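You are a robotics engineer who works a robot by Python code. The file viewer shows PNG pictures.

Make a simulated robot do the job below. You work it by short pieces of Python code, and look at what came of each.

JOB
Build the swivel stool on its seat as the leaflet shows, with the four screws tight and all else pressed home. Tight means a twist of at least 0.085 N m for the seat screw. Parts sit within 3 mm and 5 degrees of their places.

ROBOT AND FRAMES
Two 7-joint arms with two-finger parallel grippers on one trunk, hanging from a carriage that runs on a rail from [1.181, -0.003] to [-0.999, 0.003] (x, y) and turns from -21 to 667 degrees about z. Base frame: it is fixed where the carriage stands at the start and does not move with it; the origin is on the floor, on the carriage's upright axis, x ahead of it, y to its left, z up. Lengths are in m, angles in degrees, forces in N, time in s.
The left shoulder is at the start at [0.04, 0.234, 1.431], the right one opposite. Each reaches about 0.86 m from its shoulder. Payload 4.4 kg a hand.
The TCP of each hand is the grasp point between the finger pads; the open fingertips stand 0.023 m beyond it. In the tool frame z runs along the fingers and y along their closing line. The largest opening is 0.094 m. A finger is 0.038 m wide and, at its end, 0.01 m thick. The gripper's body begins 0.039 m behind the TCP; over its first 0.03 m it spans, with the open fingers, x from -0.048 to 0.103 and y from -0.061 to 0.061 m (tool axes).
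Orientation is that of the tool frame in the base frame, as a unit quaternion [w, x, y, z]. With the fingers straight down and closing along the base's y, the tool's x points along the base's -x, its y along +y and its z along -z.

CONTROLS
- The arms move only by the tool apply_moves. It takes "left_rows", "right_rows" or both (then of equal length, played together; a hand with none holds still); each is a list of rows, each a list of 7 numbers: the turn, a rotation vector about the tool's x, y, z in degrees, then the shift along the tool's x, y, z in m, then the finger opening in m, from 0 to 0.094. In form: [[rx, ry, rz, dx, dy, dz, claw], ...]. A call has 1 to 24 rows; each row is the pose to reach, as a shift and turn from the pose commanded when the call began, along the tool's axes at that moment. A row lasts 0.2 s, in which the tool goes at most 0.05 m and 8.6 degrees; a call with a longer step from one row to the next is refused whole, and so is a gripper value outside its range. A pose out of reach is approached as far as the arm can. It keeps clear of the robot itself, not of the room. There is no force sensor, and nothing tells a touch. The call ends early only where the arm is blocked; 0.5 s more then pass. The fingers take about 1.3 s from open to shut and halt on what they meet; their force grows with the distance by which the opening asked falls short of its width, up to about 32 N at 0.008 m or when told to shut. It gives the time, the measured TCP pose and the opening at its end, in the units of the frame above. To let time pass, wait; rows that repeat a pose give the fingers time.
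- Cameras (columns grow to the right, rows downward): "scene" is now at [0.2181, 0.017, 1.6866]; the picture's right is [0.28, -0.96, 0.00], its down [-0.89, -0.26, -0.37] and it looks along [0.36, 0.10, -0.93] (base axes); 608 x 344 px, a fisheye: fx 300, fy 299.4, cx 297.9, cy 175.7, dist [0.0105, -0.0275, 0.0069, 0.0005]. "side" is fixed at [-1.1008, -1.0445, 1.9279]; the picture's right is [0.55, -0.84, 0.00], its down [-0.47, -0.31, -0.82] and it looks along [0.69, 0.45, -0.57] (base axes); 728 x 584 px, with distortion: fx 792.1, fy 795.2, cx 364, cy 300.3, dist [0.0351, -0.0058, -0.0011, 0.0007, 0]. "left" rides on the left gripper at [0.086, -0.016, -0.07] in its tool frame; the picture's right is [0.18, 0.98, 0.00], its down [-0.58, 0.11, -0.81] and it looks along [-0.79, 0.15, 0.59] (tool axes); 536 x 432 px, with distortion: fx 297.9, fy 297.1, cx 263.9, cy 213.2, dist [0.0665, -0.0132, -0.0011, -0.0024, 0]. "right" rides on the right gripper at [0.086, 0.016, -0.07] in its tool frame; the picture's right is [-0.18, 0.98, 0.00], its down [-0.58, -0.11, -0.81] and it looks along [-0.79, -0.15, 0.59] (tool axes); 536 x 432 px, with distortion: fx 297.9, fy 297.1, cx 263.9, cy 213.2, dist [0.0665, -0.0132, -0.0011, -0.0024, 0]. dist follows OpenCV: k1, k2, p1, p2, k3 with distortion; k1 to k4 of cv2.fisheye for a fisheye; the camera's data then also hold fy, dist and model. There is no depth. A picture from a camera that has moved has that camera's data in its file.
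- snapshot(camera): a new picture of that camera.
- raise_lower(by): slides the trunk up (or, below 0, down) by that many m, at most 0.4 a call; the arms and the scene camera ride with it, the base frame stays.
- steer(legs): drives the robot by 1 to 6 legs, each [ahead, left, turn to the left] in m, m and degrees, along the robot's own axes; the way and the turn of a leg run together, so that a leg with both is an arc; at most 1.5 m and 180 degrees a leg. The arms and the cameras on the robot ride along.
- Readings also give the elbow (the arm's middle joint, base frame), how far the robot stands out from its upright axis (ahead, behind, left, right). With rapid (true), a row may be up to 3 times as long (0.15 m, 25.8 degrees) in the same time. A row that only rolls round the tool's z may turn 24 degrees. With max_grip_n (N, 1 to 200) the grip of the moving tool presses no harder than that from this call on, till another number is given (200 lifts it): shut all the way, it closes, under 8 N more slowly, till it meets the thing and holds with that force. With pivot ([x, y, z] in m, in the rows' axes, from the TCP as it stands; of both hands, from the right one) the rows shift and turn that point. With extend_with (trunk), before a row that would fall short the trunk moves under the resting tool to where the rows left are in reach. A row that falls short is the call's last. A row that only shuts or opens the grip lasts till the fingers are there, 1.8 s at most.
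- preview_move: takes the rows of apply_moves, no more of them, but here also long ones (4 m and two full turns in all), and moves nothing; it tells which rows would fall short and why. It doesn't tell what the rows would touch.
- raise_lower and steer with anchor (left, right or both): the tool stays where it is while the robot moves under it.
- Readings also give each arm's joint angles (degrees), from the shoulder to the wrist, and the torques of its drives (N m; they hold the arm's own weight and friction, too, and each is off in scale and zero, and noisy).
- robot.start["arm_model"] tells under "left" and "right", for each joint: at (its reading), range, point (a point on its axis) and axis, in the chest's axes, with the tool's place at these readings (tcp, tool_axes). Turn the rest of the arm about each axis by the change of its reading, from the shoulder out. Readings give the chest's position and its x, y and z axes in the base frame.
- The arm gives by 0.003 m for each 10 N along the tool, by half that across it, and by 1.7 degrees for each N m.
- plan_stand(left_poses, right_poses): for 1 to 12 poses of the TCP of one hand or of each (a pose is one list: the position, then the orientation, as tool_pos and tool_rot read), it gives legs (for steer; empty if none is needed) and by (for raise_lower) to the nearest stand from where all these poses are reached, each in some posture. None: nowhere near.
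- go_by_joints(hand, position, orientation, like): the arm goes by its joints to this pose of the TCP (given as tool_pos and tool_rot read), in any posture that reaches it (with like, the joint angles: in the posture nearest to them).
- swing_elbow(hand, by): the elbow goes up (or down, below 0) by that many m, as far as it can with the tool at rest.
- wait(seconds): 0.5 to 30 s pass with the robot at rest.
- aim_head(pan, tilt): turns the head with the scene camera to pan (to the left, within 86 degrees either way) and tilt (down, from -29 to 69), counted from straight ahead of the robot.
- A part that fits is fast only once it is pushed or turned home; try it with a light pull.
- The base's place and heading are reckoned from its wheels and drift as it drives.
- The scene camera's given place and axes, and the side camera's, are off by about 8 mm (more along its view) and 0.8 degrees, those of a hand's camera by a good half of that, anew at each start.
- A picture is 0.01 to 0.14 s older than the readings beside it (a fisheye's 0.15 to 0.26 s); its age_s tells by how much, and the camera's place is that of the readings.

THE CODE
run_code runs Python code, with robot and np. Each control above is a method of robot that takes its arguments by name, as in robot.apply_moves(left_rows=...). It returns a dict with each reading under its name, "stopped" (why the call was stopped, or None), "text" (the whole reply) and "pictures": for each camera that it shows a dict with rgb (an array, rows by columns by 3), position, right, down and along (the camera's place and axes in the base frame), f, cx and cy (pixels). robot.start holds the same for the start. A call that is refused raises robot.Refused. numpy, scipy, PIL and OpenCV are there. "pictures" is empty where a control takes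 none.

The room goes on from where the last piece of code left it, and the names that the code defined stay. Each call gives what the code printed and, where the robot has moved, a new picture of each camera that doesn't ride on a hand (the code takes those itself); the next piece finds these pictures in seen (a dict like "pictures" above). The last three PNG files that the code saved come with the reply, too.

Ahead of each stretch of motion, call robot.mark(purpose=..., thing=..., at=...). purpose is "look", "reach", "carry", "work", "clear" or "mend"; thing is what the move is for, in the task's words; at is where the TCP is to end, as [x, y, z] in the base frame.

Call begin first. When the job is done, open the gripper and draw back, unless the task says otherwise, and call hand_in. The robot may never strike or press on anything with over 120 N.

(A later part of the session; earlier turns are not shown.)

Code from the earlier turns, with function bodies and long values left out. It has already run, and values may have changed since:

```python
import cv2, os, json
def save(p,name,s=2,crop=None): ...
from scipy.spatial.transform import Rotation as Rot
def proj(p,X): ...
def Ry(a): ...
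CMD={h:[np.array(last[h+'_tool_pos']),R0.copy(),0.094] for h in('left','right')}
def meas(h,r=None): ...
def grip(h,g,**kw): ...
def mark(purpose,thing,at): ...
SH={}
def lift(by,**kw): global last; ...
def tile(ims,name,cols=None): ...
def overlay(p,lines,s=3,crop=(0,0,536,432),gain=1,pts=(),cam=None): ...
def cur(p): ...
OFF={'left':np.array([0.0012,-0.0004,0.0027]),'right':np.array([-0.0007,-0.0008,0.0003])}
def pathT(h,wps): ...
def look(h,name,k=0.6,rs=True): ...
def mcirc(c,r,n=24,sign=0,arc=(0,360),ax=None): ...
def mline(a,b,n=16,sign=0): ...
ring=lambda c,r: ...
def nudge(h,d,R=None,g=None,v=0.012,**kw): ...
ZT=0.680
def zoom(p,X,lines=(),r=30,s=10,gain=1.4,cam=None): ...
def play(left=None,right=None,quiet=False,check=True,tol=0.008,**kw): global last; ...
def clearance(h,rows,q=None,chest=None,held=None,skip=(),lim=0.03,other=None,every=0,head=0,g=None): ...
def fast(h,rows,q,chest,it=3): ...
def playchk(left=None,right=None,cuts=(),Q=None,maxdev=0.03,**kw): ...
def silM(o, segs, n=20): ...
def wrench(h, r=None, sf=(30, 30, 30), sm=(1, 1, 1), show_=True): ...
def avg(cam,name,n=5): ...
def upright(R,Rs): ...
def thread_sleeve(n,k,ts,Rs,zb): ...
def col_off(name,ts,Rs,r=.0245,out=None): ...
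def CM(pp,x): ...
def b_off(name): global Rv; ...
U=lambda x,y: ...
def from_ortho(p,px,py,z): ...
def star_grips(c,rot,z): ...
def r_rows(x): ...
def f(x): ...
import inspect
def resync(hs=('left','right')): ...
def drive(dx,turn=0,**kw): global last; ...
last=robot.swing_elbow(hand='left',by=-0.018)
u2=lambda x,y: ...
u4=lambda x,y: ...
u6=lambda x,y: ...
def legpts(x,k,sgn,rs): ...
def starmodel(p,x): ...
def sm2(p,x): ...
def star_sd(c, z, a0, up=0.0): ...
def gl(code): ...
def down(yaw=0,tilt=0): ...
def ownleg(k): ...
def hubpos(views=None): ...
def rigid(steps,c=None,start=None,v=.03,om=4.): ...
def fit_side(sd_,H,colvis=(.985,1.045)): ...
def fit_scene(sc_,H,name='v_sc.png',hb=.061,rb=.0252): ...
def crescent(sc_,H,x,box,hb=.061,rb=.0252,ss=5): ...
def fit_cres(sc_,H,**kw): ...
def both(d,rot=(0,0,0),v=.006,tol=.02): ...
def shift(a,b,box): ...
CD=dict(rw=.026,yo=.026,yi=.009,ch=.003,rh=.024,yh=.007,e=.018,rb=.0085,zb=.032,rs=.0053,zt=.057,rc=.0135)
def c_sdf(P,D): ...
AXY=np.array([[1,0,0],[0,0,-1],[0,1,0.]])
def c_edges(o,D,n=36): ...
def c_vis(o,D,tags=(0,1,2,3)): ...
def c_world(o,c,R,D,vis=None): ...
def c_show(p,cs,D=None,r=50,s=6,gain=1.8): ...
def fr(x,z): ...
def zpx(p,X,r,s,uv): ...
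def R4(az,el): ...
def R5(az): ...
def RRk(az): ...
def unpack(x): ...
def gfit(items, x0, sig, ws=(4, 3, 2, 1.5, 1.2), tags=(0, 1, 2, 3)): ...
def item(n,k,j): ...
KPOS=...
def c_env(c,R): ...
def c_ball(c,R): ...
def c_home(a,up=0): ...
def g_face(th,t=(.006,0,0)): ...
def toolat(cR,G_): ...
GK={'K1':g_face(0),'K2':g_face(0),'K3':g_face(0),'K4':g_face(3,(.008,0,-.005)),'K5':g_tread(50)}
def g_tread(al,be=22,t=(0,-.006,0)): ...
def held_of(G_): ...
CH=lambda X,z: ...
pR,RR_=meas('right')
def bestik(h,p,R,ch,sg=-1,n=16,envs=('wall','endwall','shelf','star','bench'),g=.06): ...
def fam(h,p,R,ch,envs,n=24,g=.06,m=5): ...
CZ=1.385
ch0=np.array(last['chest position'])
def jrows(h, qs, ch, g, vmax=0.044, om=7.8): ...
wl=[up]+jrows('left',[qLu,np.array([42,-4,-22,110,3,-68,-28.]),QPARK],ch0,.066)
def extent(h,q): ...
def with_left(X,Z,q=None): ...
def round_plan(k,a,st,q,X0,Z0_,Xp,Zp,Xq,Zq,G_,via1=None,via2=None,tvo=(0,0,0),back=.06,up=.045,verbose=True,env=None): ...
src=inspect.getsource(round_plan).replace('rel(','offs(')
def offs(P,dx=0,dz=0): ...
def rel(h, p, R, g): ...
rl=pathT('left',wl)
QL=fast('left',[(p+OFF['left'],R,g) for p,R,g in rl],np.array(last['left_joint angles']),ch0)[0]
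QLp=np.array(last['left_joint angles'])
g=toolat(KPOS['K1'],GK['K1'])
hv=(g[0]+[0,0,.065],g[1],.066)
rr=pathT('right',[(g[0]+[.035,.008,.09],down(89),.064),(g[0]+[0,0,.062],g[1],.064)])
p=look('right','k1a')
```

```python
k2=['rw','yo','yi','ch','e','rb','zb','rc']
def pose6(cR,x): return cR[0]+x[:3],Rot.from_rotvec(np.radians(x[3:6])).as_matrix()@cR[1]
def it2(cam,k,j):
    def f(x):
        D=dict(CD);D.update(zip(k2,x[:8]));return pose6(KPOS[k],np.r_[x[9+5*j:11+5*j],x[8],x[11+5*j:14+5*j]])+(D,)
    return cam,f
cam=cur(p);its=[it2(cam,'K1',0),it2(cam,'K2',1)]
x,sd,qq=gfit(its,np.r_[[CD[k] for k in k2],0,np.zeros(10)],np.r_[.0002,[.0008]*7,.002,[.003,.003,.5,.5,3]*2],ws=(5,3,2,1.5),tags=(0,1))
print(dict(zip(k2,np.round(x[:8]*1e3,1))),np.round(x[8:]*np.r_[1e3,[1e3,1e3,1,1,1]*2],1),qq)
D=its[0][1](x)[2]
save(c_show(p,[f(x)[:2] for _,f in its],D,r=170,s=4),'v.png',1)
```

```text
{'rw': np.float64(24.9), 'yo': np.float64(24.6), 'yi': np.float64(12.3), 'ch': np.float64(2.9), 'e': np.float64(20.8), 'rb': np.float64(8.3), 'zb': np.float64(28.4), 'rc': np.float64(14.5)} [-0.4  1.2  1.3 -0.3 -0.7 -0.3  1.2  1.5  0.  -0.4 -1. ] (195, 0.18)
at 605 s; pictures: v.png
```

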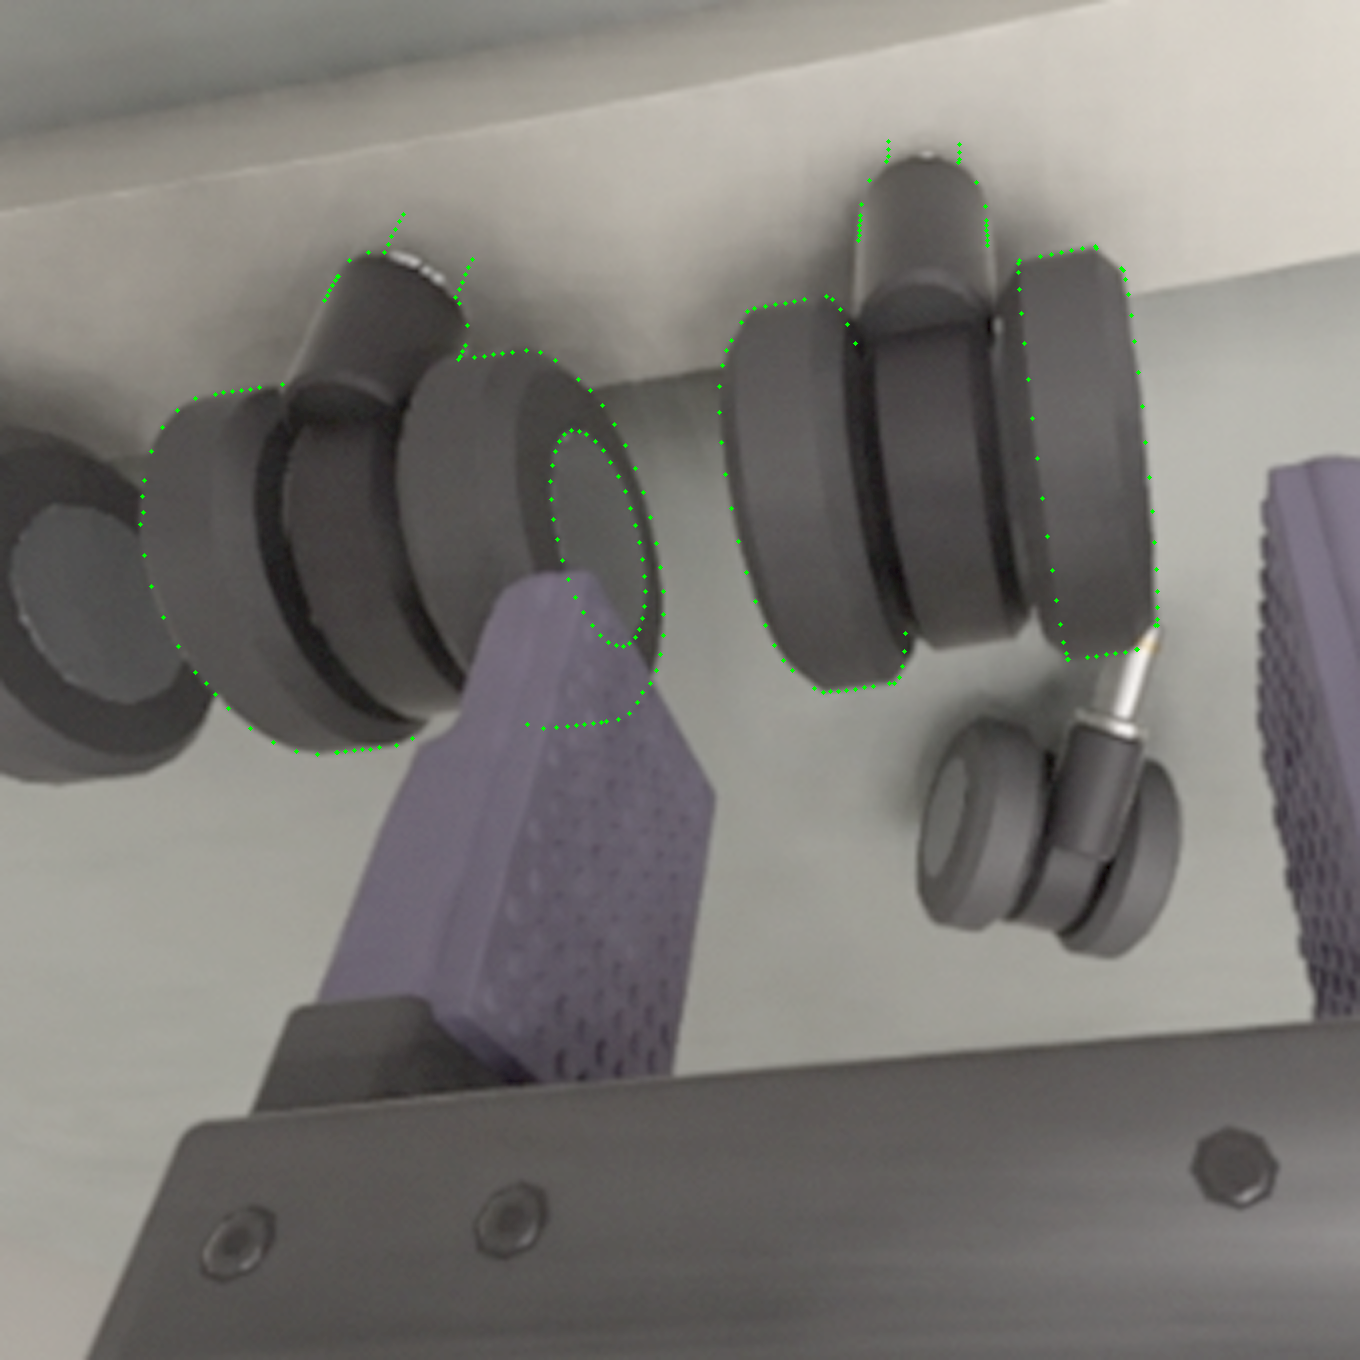

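```python
CD.update(rw=.025,yo=.0247,yi=.0123,ch=.0029,e=.020,rb=.0083,zb=.030,rc=.0143)
KPOS['K1']=its[0][1](x)[:2];KPOS['K2']=its[1][1](x)[:2];KPOS['K3']=(KPOS['K2'][0]+[.075,0,0],KPOS['K2'][1])
def yaw_of(R): return np.degrees(np.arctan2(R[1,0],R[0,0]))
def grasp_rack(k):
    c,R=KPOS[k];Rg=RRk(yaw_of(R));tp=c+Rg@[.007,0,0]
    mark('reach','caster',tp)
    rr=pathT('right',[(tp+[0,0,.045],Rg,.060,.02),(tp,Rg,.060,.02)]);rr=[(a,b,.060) for a,b,_ in rr]
    play(None,rr,tol=.012);grip('right',0.,tol=.012);wrench('right')
grasp_rack('K1')
p=look('right','k1b',rs=False)
save(c_show(p,[KPOS['K1']],r=200,s=3),'v.png',1)
```

```text
right pos [ 0.8267 -0.3477  0.7371] err [ 2.6  3.7 -4. ] rot [ 0.1 -0.1  0.1] grip 0.0604 q [15.9, 56.8, -89.7, 95.6, 24.8, -41.5, -17.7] elb [0.7522, -0.5283, 1.1617] tq [4.73, 10.96, 3.03, 3.16, -0.2, -0.03, 0.0]
t 606.0 chest [0.6371, -0.0023, 1.3839] stopped None
right pos [ 0.8271 -0.348   0.7372] err [ 3.   3.4 -3.9] rot [0.1 0.1 0.1] grip 0.0484 q [16.0, 56.8, -89.7, 95.6, 25.0, -41.6, -17.8] elb [0.7511, -0.5317, 1.1602] tq [5.12, 10.85, 2.95, 3.08, -0.14, 0.02, -0.05]
t 607.3 chest [0.6371, -0.0022, 1.3838] stopped None
right F [-0.2 -0.3  1. ] M [ 0.13  0.04 -0.  ] sd [0.86 0.81 1.62 0.19 0.23 0.03]
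k1b tcp [ 0.8265 -0.3483  0.7377] off [ 2.4  3.1 -3.4] cam-meas [-1.2 -0.7  1. ] rot [0.04 0.2  0.14]
at 607 s; pictures: scene, side, v.png
```

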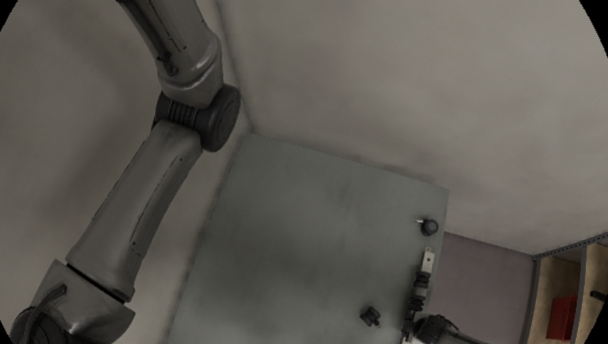

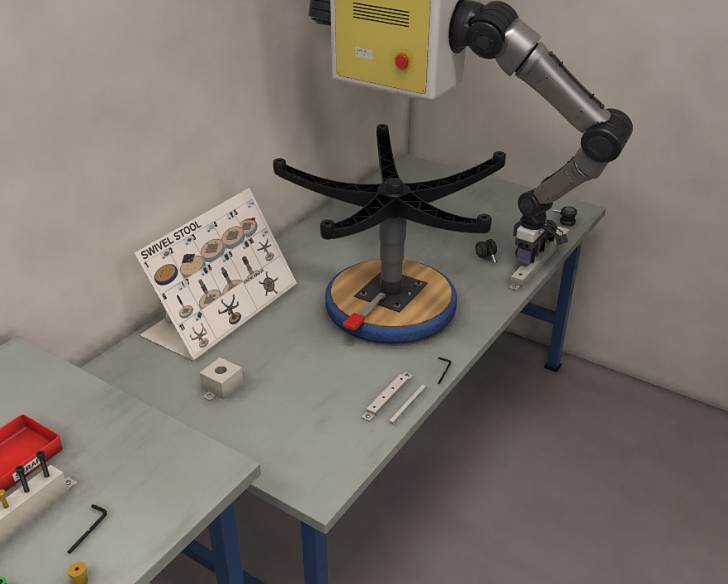

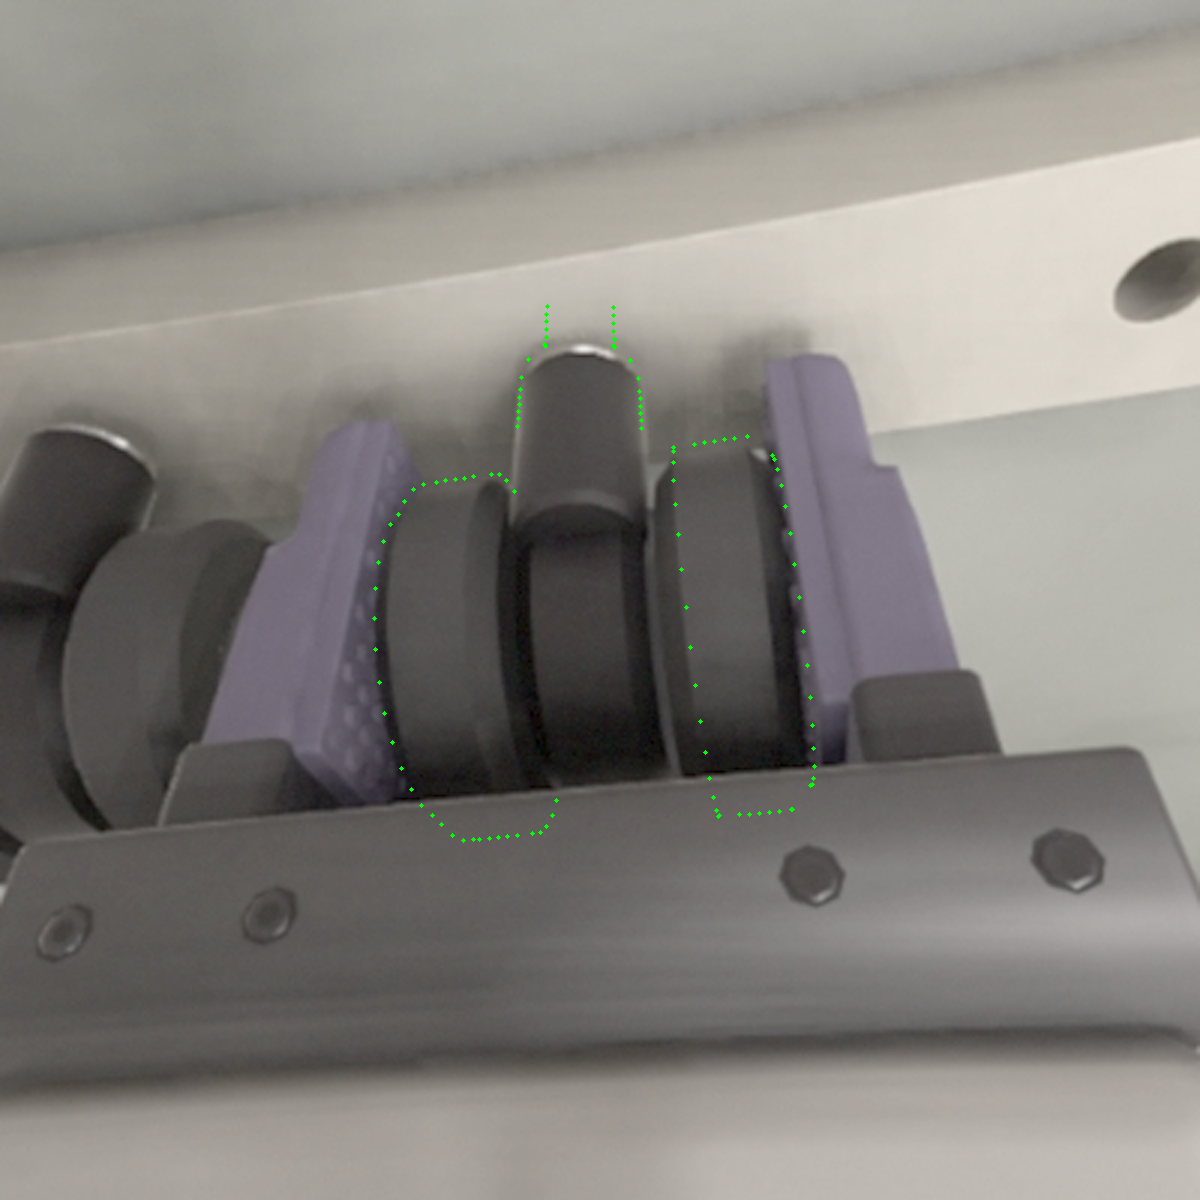

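```python
hm=toolat(c_home(110),g_face(0,(.007,0,0)));mark('carry','caster',hm[0])
nudge('right',(0,0,.042),v=.018,tol=.012);wrench('right')
p=look('right','k1c',rs=False)
cR=(KPOS['K1'][0]+p['tcp']-SH['k1b']['tcp'],KPOS['K1'][1])
S0=KPOS['K1'][0]+KPOS['K1'][1]@[CD['e'],0,.0325]
tile([c_show(p,[cR],r=110,s=4),zoom(p,cR[0]+cR[1]@[.02,0,.055],[ring(S0,.0055)],55,8,1.6)],'v.png');print(S0)
```

```text
right pos [ 0.8258 -0.3482  0.7789] err [ 1.7  3.2 -4.2] rot [0.1 0.1 0.1] grip 0.0484 q [16.7, 61.9, -88.9, 104.8, 25.1, -45.8, -17.1] elb [0.7497, -0.5492, 1.1881] tq [5.7, 12.31, 3.15, 4.25, -0.01, -0.01, -0.08]
t 608.6 chest [0.6371, -0.0022, 1.3838] stopped None
right F [ 0.1  0.7 -3.9] M [-0.06 -0.14 -0.03] sd [0.88 0.88 1.5  0.2  0.23 0.03]
k1c tcp [ 0.8248 -0.3489  0.7795] off [ 0.7  2.5 -3.6] cam-meas [-2.1 -1.3  1.2] rot [0.12 0.02 0.33]
[ 0.8265 -0.3623  0.7052]
at 609 s; pictures: scene, side, v.png
```

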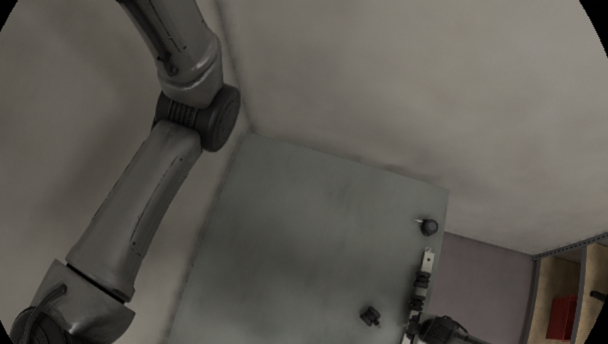

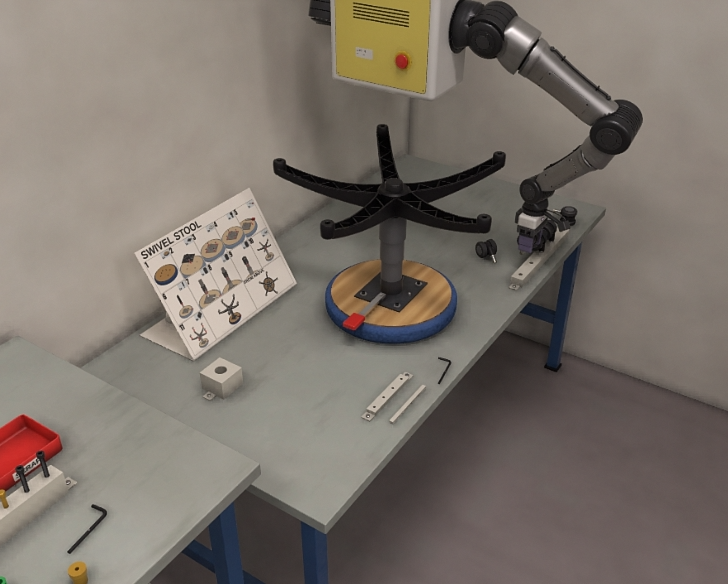

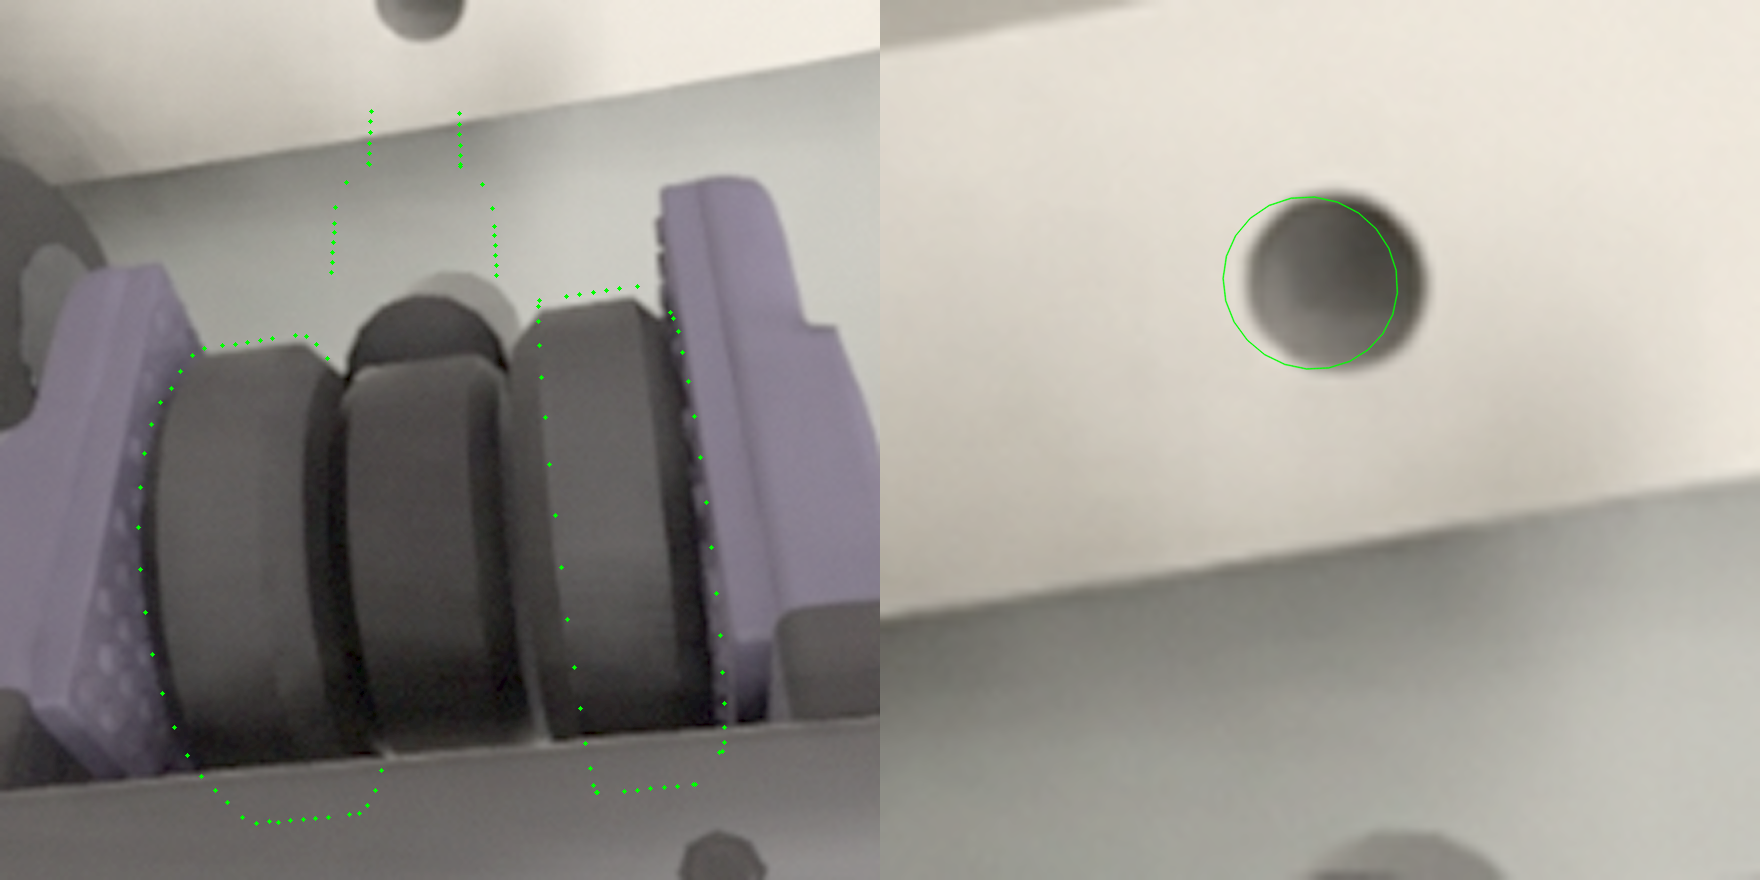

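```python
sd_=avg('side','k1c_side',8);p2=avg('right','k1c2',6)
pb=SH['k1b']
def enh(im,box,s=4,lo=None,hi=None):
    g=cv2.cvtColor(im,cv2.COLOR_RGB2GRAY).astype(np.float32)[box[1]:box[3],box[0]:box[2]];g=cv2.GaussianBlur(g,(0,0),.8);g=np.clip((g-lo)/(hi-lo),0,1)
    return np.repeat((cv2.resize(g,None,fx=s,fy=s,interpolation=cv2.INTER_CUBIC).clip(0,1)*255).astype(np.uint8)[...,None],3,2)
bx=(170,90,350,280)
tile([enh(pb['rgb'],bx,4,5,60),enh(p2['rgb'],bx,4,5,60),zoom(sd_,cR[0],[],24,15,1.8)],'v.png')
```

```text
at 609 s; pictures: none, as the robot has not moved
```

```python
tile([enh(pb['rgb'],bx,4,5,70),enh(p2['rgb'],bx,4,5,70)],'v.png');save(zoom(sd_,cR[0],[],24,18,1.8),'v2.png',1)
```

```text
at 609 s; pictures: v.png, v2.png
```

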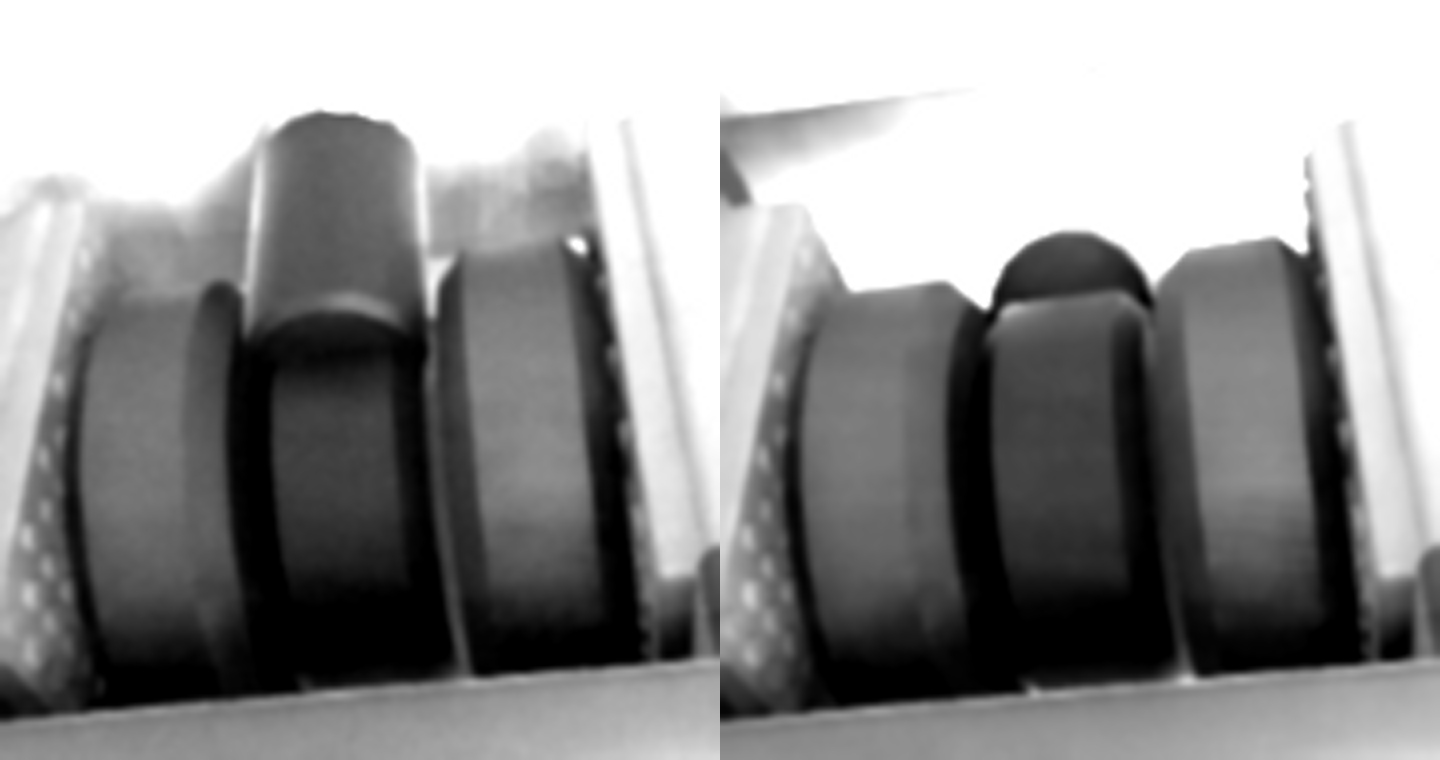

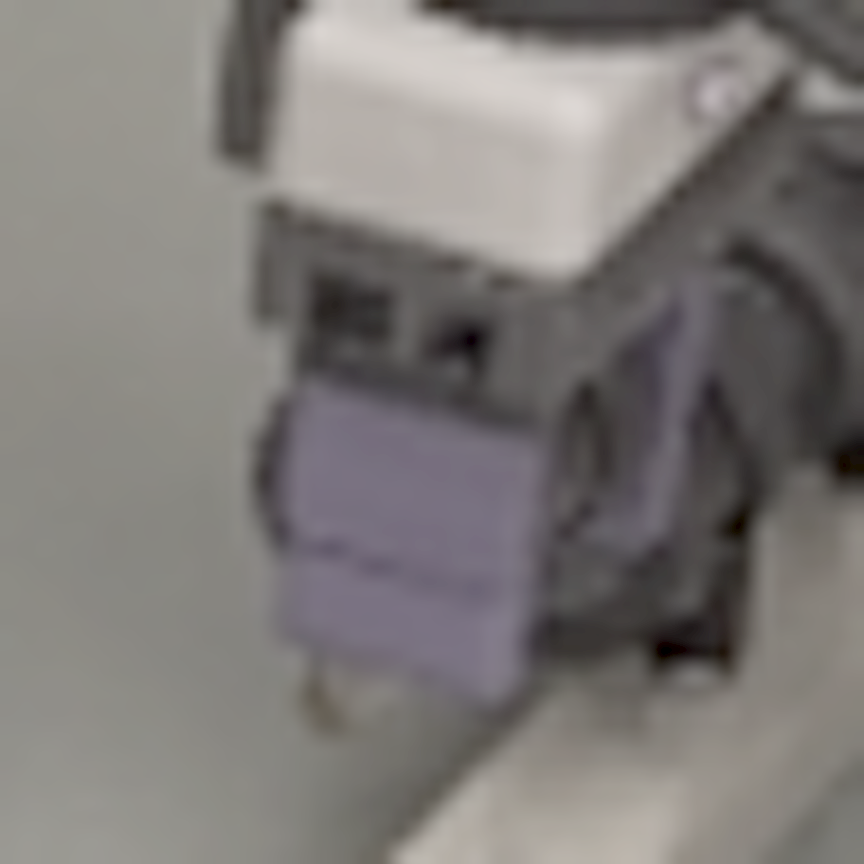

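```python
def circ_c(c,R,z,r,n=25): return [c+R@[CD['e']+r*np.cos(a),r*np.sin(a),z] for a in np.linspace(0,2*np.pi,n)]
pa=SH['k1a']
# K4 in the close picture
def itK4(x):
    D=dict(CD);D.update(e=x[5],zb=x[6],zt=x[7]);return np.r_[x[:2],ZT+.025+x[4]],R4(x[2],x[3]),D
x4,sd4,qq=gfit([(cur(pa),itK4)],[.830,-.2135,-121.5,37,0,.020,.030,.0545],[.003,.003,2,3,.001,.001,.001,.002],ws=(4,3,2,1.5),tags=(0,1));print(np.round(x4,4),qq)
c4,R4_,D4=itK4(x4)
ims=[zoom(pb,KPOS['K1'][0]+KPOS['K1'][1]@[.02,0,.012],[circ_c(KPOS['K1'][0]+[0,.0008,0],KPOS['K1'][1],z,.0083)[s] for z in(0,.005,.010) for s in(slice(0,5),slice(20,25))],55,8,2.2),
 zoom(pa,c4+R4_@[.02,0,.02],[circ_c(c4,R4_,z,r)[s] for z,r in((0,.0083),(.005,.0083),(.01,.0083),(.030,.0083),(.0545,.005)) for s in(slice(0,5),slice(20,25))],55,8,1.8)]
tile(ims,'v.png')
save(zoom(SH['s1r'],KPOS['K5'][0]+KPOS['K5'][1]@[.02,0,.04],[],26,20,1.3),'v2.png',1)
```

```text
[   0.8292   -0.2155 -120.8459   39.129    -0.0019    0.02      0.0304    0.0545] (110, 0.13)
at 609 s; pictures: v.png, v2.png
```

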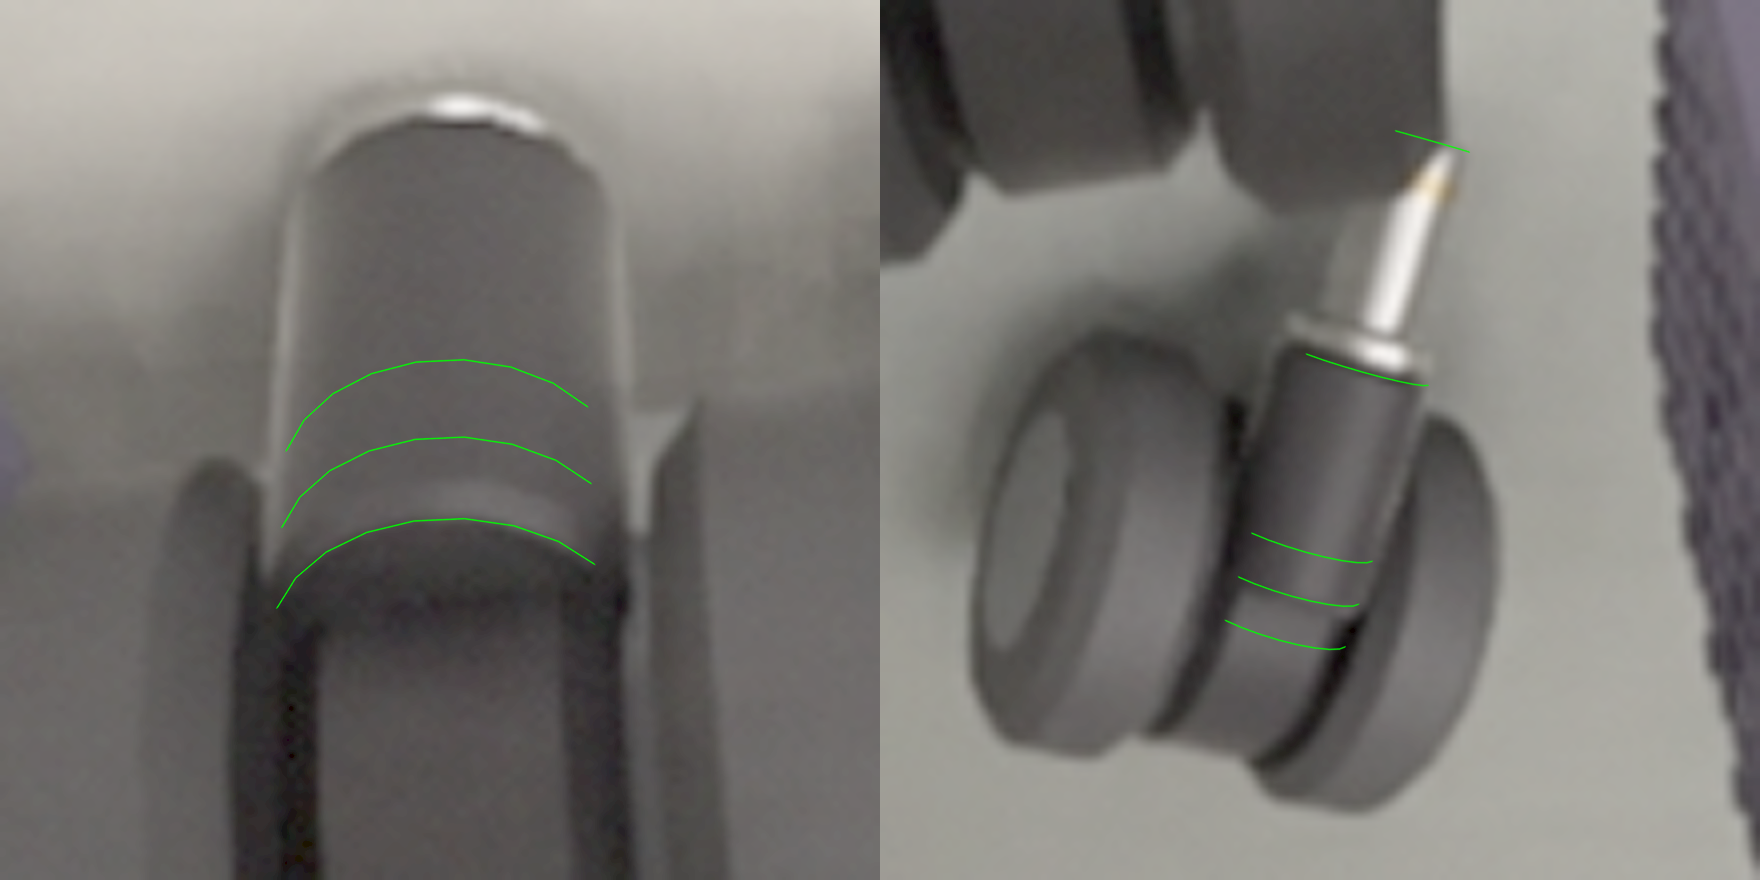

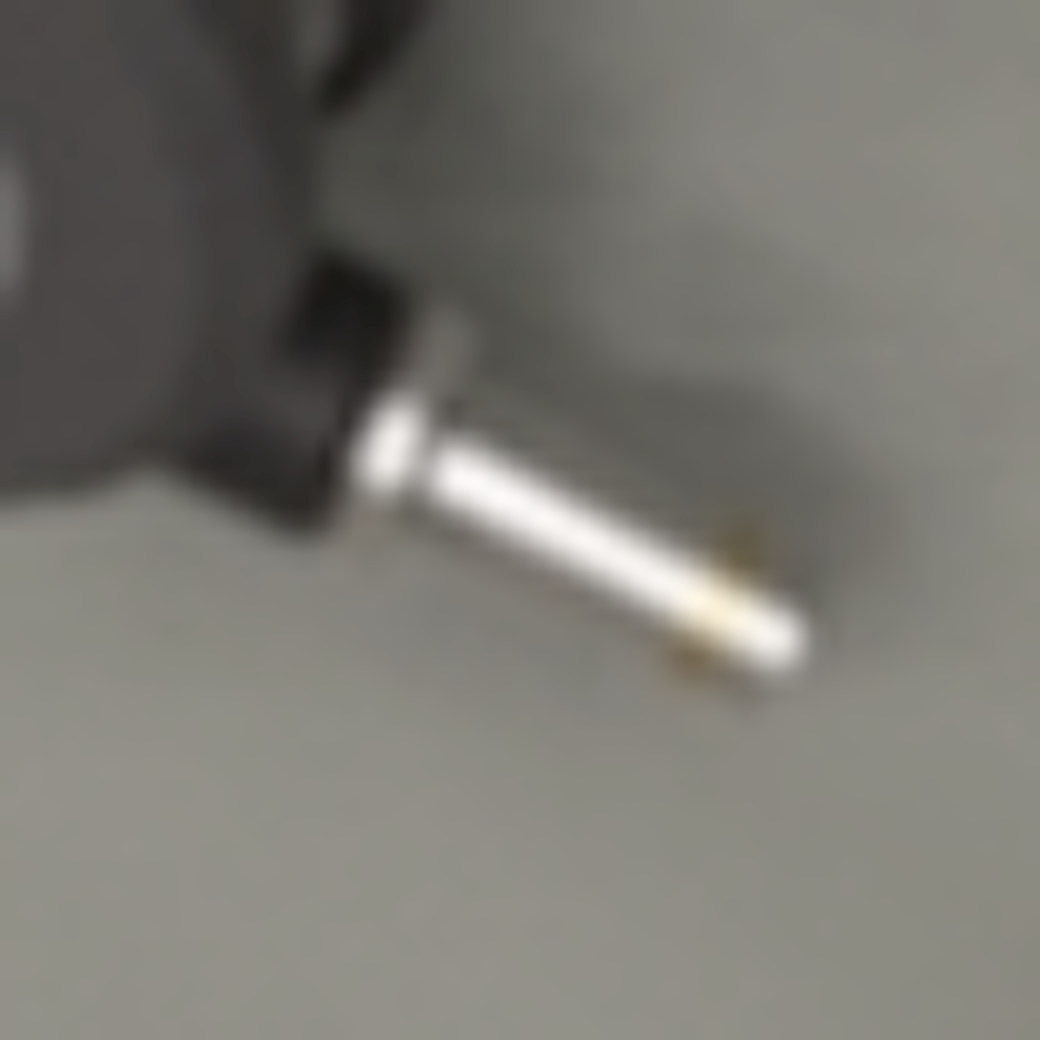

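```python
CD.update(zb=.0303,zt=.055,rs=.0055,e=.020,yi=.0123)
def c_sdf(P,D):
    r=np.hypot(P[:,0],P[:,2]);y=np.abs(P[:,1]);rs=np.hypot(P[:,0]-D['e'],P[:,1])
    w=np.maximum.reduce([r-D['rw'],y-D['yo'],D['yi']-D['ch']-y,(r-D['rw']+y-D['yo']+D['ch'])/1.414,(r-D['rw']+D['yi']-y)/1.414])
    return np.minimum.reduce([w,np.maximum(r-.0232,y-D['yh']),np.maximum.reduce([rs-D['rb'],P[:,2]-D['zb']-.002,.002-P[:,2]]),np.maximum.reduce([rs-D['rs'],P[:,2]-D['zt'],.004-P[:,2]])])
def c_edges(o,D,n=48):
    m=[];tag=[]
    def add(a,t): m.append(a);tag.extend([t]*len(a))
    for s in(1,-1):
        add(mcirc([0,s*(D['yo']-D['ch']),0],D['rw'],n,ax=AXY),0);add(mcirc([0,s*D['yo'],0],D['rw']-D['ch'],n,ax=AXY),0);add(mcirc([0,s*D['yi'],0],D['rw'],n,ax=AXY),0);add(mcirc([0,s*(D['yi']-D['ch']),0],D['rw']-D['ch'],n,ax=AXY),0)
        add(mcirc([0,s*(D['yo']+.0001),0],D['rc'],36,ax=AXY),1)
        d=np.hypot(o[0],o[2]);a=np.arctan2(o[2],o[0]);b=np.arccos(min(D['rw']/d,1))
        for k in(1,-1):
            u=D['rw']*np.array([np.cos(a+k*b),0,np.sin(a+k*b)]);add(mline(u+[0,s*(D['yi']+.001),0],u+[0,s*(D['yo']-D['ch']-.001),0],8),0)
    E=np.array([D['e'],0,0])
    a=silM(o-E,[(.012,D['rb'],D['zb']-.001,D['rb'])],9);a[:,:3]+=E;add(a,0)
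    a=silM(o-E,[(D['zb']+.004,D['rs'],D['zt']-.005,D['rs'])],8);a[:,:3]+=E;add(a,2)
    add(mcirc(E+[0,0,D['zb']],D['rb'],24),4);add(mcirc(E+[0,0,.0026],D['rb'],24),0);add(mcirc(E+[0,0,D['zt']],D['rs']*.85,12),3)
    return np.concatenate(m),np.array(tag)
def c_vis(o,D,tags=(0,1,2,3,4)):
    m,tag=c_edges(o,D);P=m[:,:3];d=P-o;L=np.linalg.norm(d,axis=1);d/=L[:,None];t=np.linspace(.001,.07,90)
    near=c_sdf((P[:,None]-t[None,:,None]*d[:,None]).reshape(-1,3),D).reshape(len(P),-1).min(1)>-.00008
    far=c_sdf((P[:,None]+t[None,:,None]*d[:,None]).reshape(-1,3),D).reshape(len(P),-1).min(1)>-.00012
    return near&(far|(tag==1)|(tag==4))&np.isin(tag,tags)
def inhand(p,t0,ps0,sig=(.0015,.0005,.0007,6),ws=(6,4,2,1.5),tags=(0,4)):
    f=lambda x:(p['tcp']+p['Rt']@x[:3],p['Rt']@Ry(-x[3]),CD)
    x,sd,qq=gfit([(cur(p),f)],np.r_[t0,ps0],sig,ws,tags);print('axle in tool',np.round(x[:3]*1e3,2),'psi %.1f'%x[3],np.round(sd*[1e3,1e3,1e3,1],2),qq);return x,f(x)[:2]
pa=SH['k1a'];t0=pb['Rt'].T@(KPOS['K1'][0]-pb['tcp']);print(t0)
xb,cb=inhand(pb,t0,0,sig=(.0015,.0005,.0007,.5));xc,cc=inhand(p2,xb[:3],36,sig=(.0005,.0005,.0002,6))
tile([c_show(pb,[cb],r=110,s=4),c_show(p2,[cc],r=110,s=4)],'v.png')
save(c_show(sd_,[cc],r=24,s=18),'v2.png',1)
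```

```text
[-0.0062  0.0003  0.0001]
axle in tool [-5.14  0.04 -3.57] psi -0.1 [0.39 0.1  0.44 0.47] (46, 0.2)
axle in tool [-3.93  0.46 -3.48] psi 43.1 [0.25 0.14 0.27 0.2 ] (33, 0.16)
at 609 s; pictures: v.png, v2.png
```

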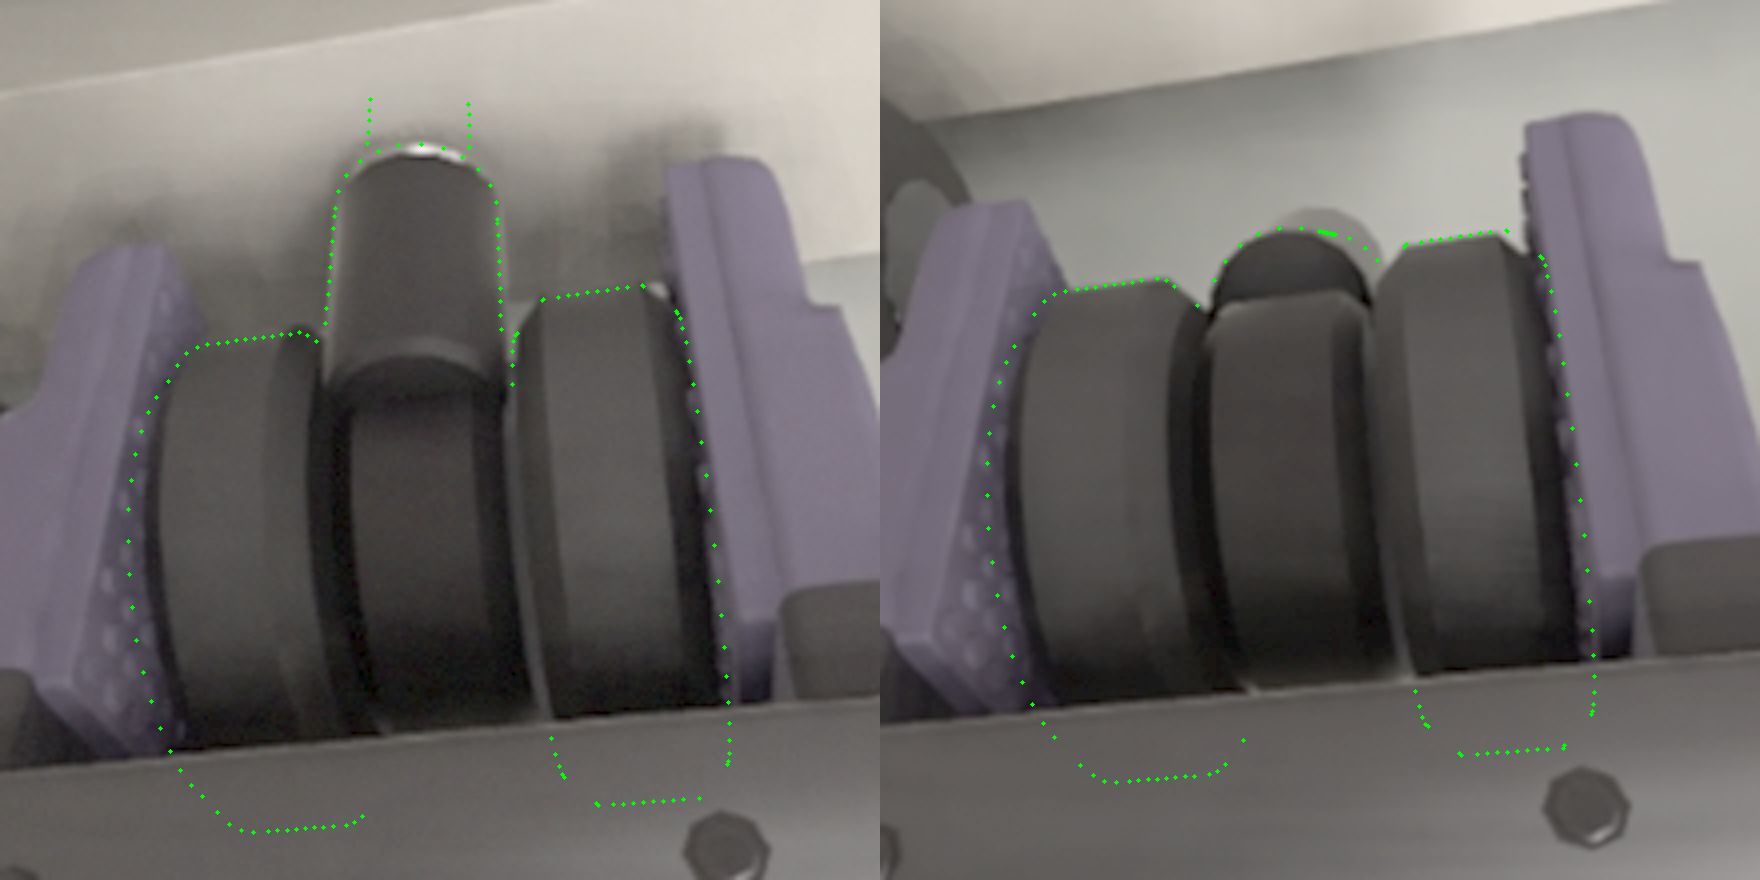

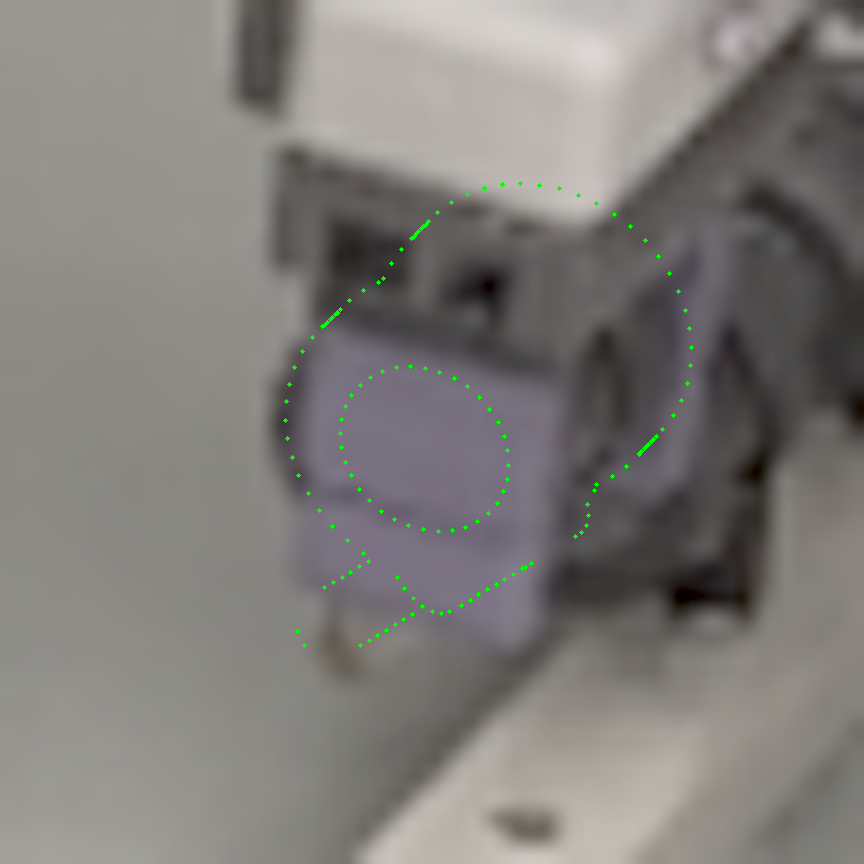

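```python
def c_vis(o,D,tags=(0,1,2,3,4)):
    m,tag=c_edges(o,D);P=m[:,:3];d=P-o;L=np.linalg.norm(d,axis=1);d/=L[:,None];t=np.linspace(.001,.07,90)
    near=c_sdf((P[:,None]-t[None,:,None]*d[:,None]).reshape(-1,3),D).reshape(len(P),-1).min(1)>-.00008
    far=c_sdf((P[:,None]+t[None,:,None]*d[:,None]).reshape(-1,3),D).reshape(len(P),-1).min(1)>-.00012
    crease=(5 in tags)&(tag==0)&(np.abs(m[:,4])<1e-6)&(np.abs(P[:,1])>.009)&(np.abs(np.abs(P[:,1])-D['yo'])>1e-5)
    return near&(far|(tag==1)|(tag==4)|crease)&np.isin(tag,tags)
k3=['yo','yi','ch','e','rb','zb','rc']
def mk(n,k,cam):
    def f(x):
        D=dict(CD);D.update(zip(k3,x[:7]));j={'K1':0,'K2':1}[k];c,R=pose6(KPOS[k],np.r_[x[8+3*j:10+3*j],x[7],0,0,x[10+3*j]])
        if n=='b': c=c+x[14:17]
        if n=='b' and k=='K1': c=np.r_[pb['tcp'][0],c[1:]];R=pb['Rt']
        if n=='c':
            if k=='K2': c=c+x[17:20]
            else: c=p2['tcp']+p2['Rt']@(pb['Rt'].T@(np.r_[pb['tcp'][0],(c+x[14:17])[1:]]-pb['tcp']));R=p2['Rt']@Ry(-x[20])
        if k=='K1' and n in 'bc': c=c+R[:,1]*x[21]
        return c,R,D
    return cur(cam),f
its=[mk('a','K1',pa),mk('a','K2',pa),mk('b','K1',pb),mk('c','K1',p2)]
x0=np.r_[[CD[k] for k in k3],0,np.zeros(6),np.zeros(6),38,0];sig=np.r_[[.0006]*7,.002,[.002,.002,1]*2,[.0008]*6,5,.0005]
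x,sd,qq=gfit(its,x0,sig,ws=(5,4,3,2,1.5),tags=(0,1,4,5))
print(dict(zip(k3,np.round(x[:7]*1e3,1))),np.round(x[7:20]*np.r_[1e3,[1e3,1e3,1]*2,[1e3]*6],1),'psi',x[20],x[21],qq)
c,R,D=its[3][1](x);print('axle in tool',p2['Rt'].T@(c-p2['tcp']))
def c_show(p,cs,D=None,r=50,s=6,gain=1.8,tags=(0,1,2,3,4,5)):
    cam=cur(p);u=proj(cam,np.mean([c+R@[.005,0,.012] for c,R in cs],0));H,W=p['rgb'].shape[:2];x0=int(np.clip(u[0]-r,0,W-2*r));y0=int(np.clip(u[1]-r,0,H-2*r))
    im=overlay(p,[],s,(x0,y0,x0+2*r,y0+2*r),gain);o=np.array(cam['position']);D=D or CD
    for c,R in cs:
        for q in proj(cam,c_world(o,c,R,D,c_vis(R.T@(o-c),D,tags))[:,:3]): cv2.circle(im,tuple(np.round((q-[x0,y0]+.5)*s-.5).astype(int)),2,(0,255,0),-1)
    return im
tile([c_show(pb,[its[2][1](x)[:2]],D,r=110,s=4),c_show(p2,[(c,R)],D,r=110,s=4)],'v.png')
```

```text
{'yo': np.float64(24.7), 'yi': np.float64(12.6), 'ch': np.float64(3.0), 'e': np.float64(19.7), 'rb': np.float64(8.8), 'zb': np.float64(28.1), 'rc': np.float64(14.1)} [-0.5  0.1  0.4  0.1  0.5  0.2  0.8  0.   0.7  0.5 -0.  -0.  -0. ] psi 36.90072698350491 -0.00021700050374906513 (617, 0.19)
axle in tool [-0.0073 -0.0002  0.0002]
at 609 s; pictures: v.png
```

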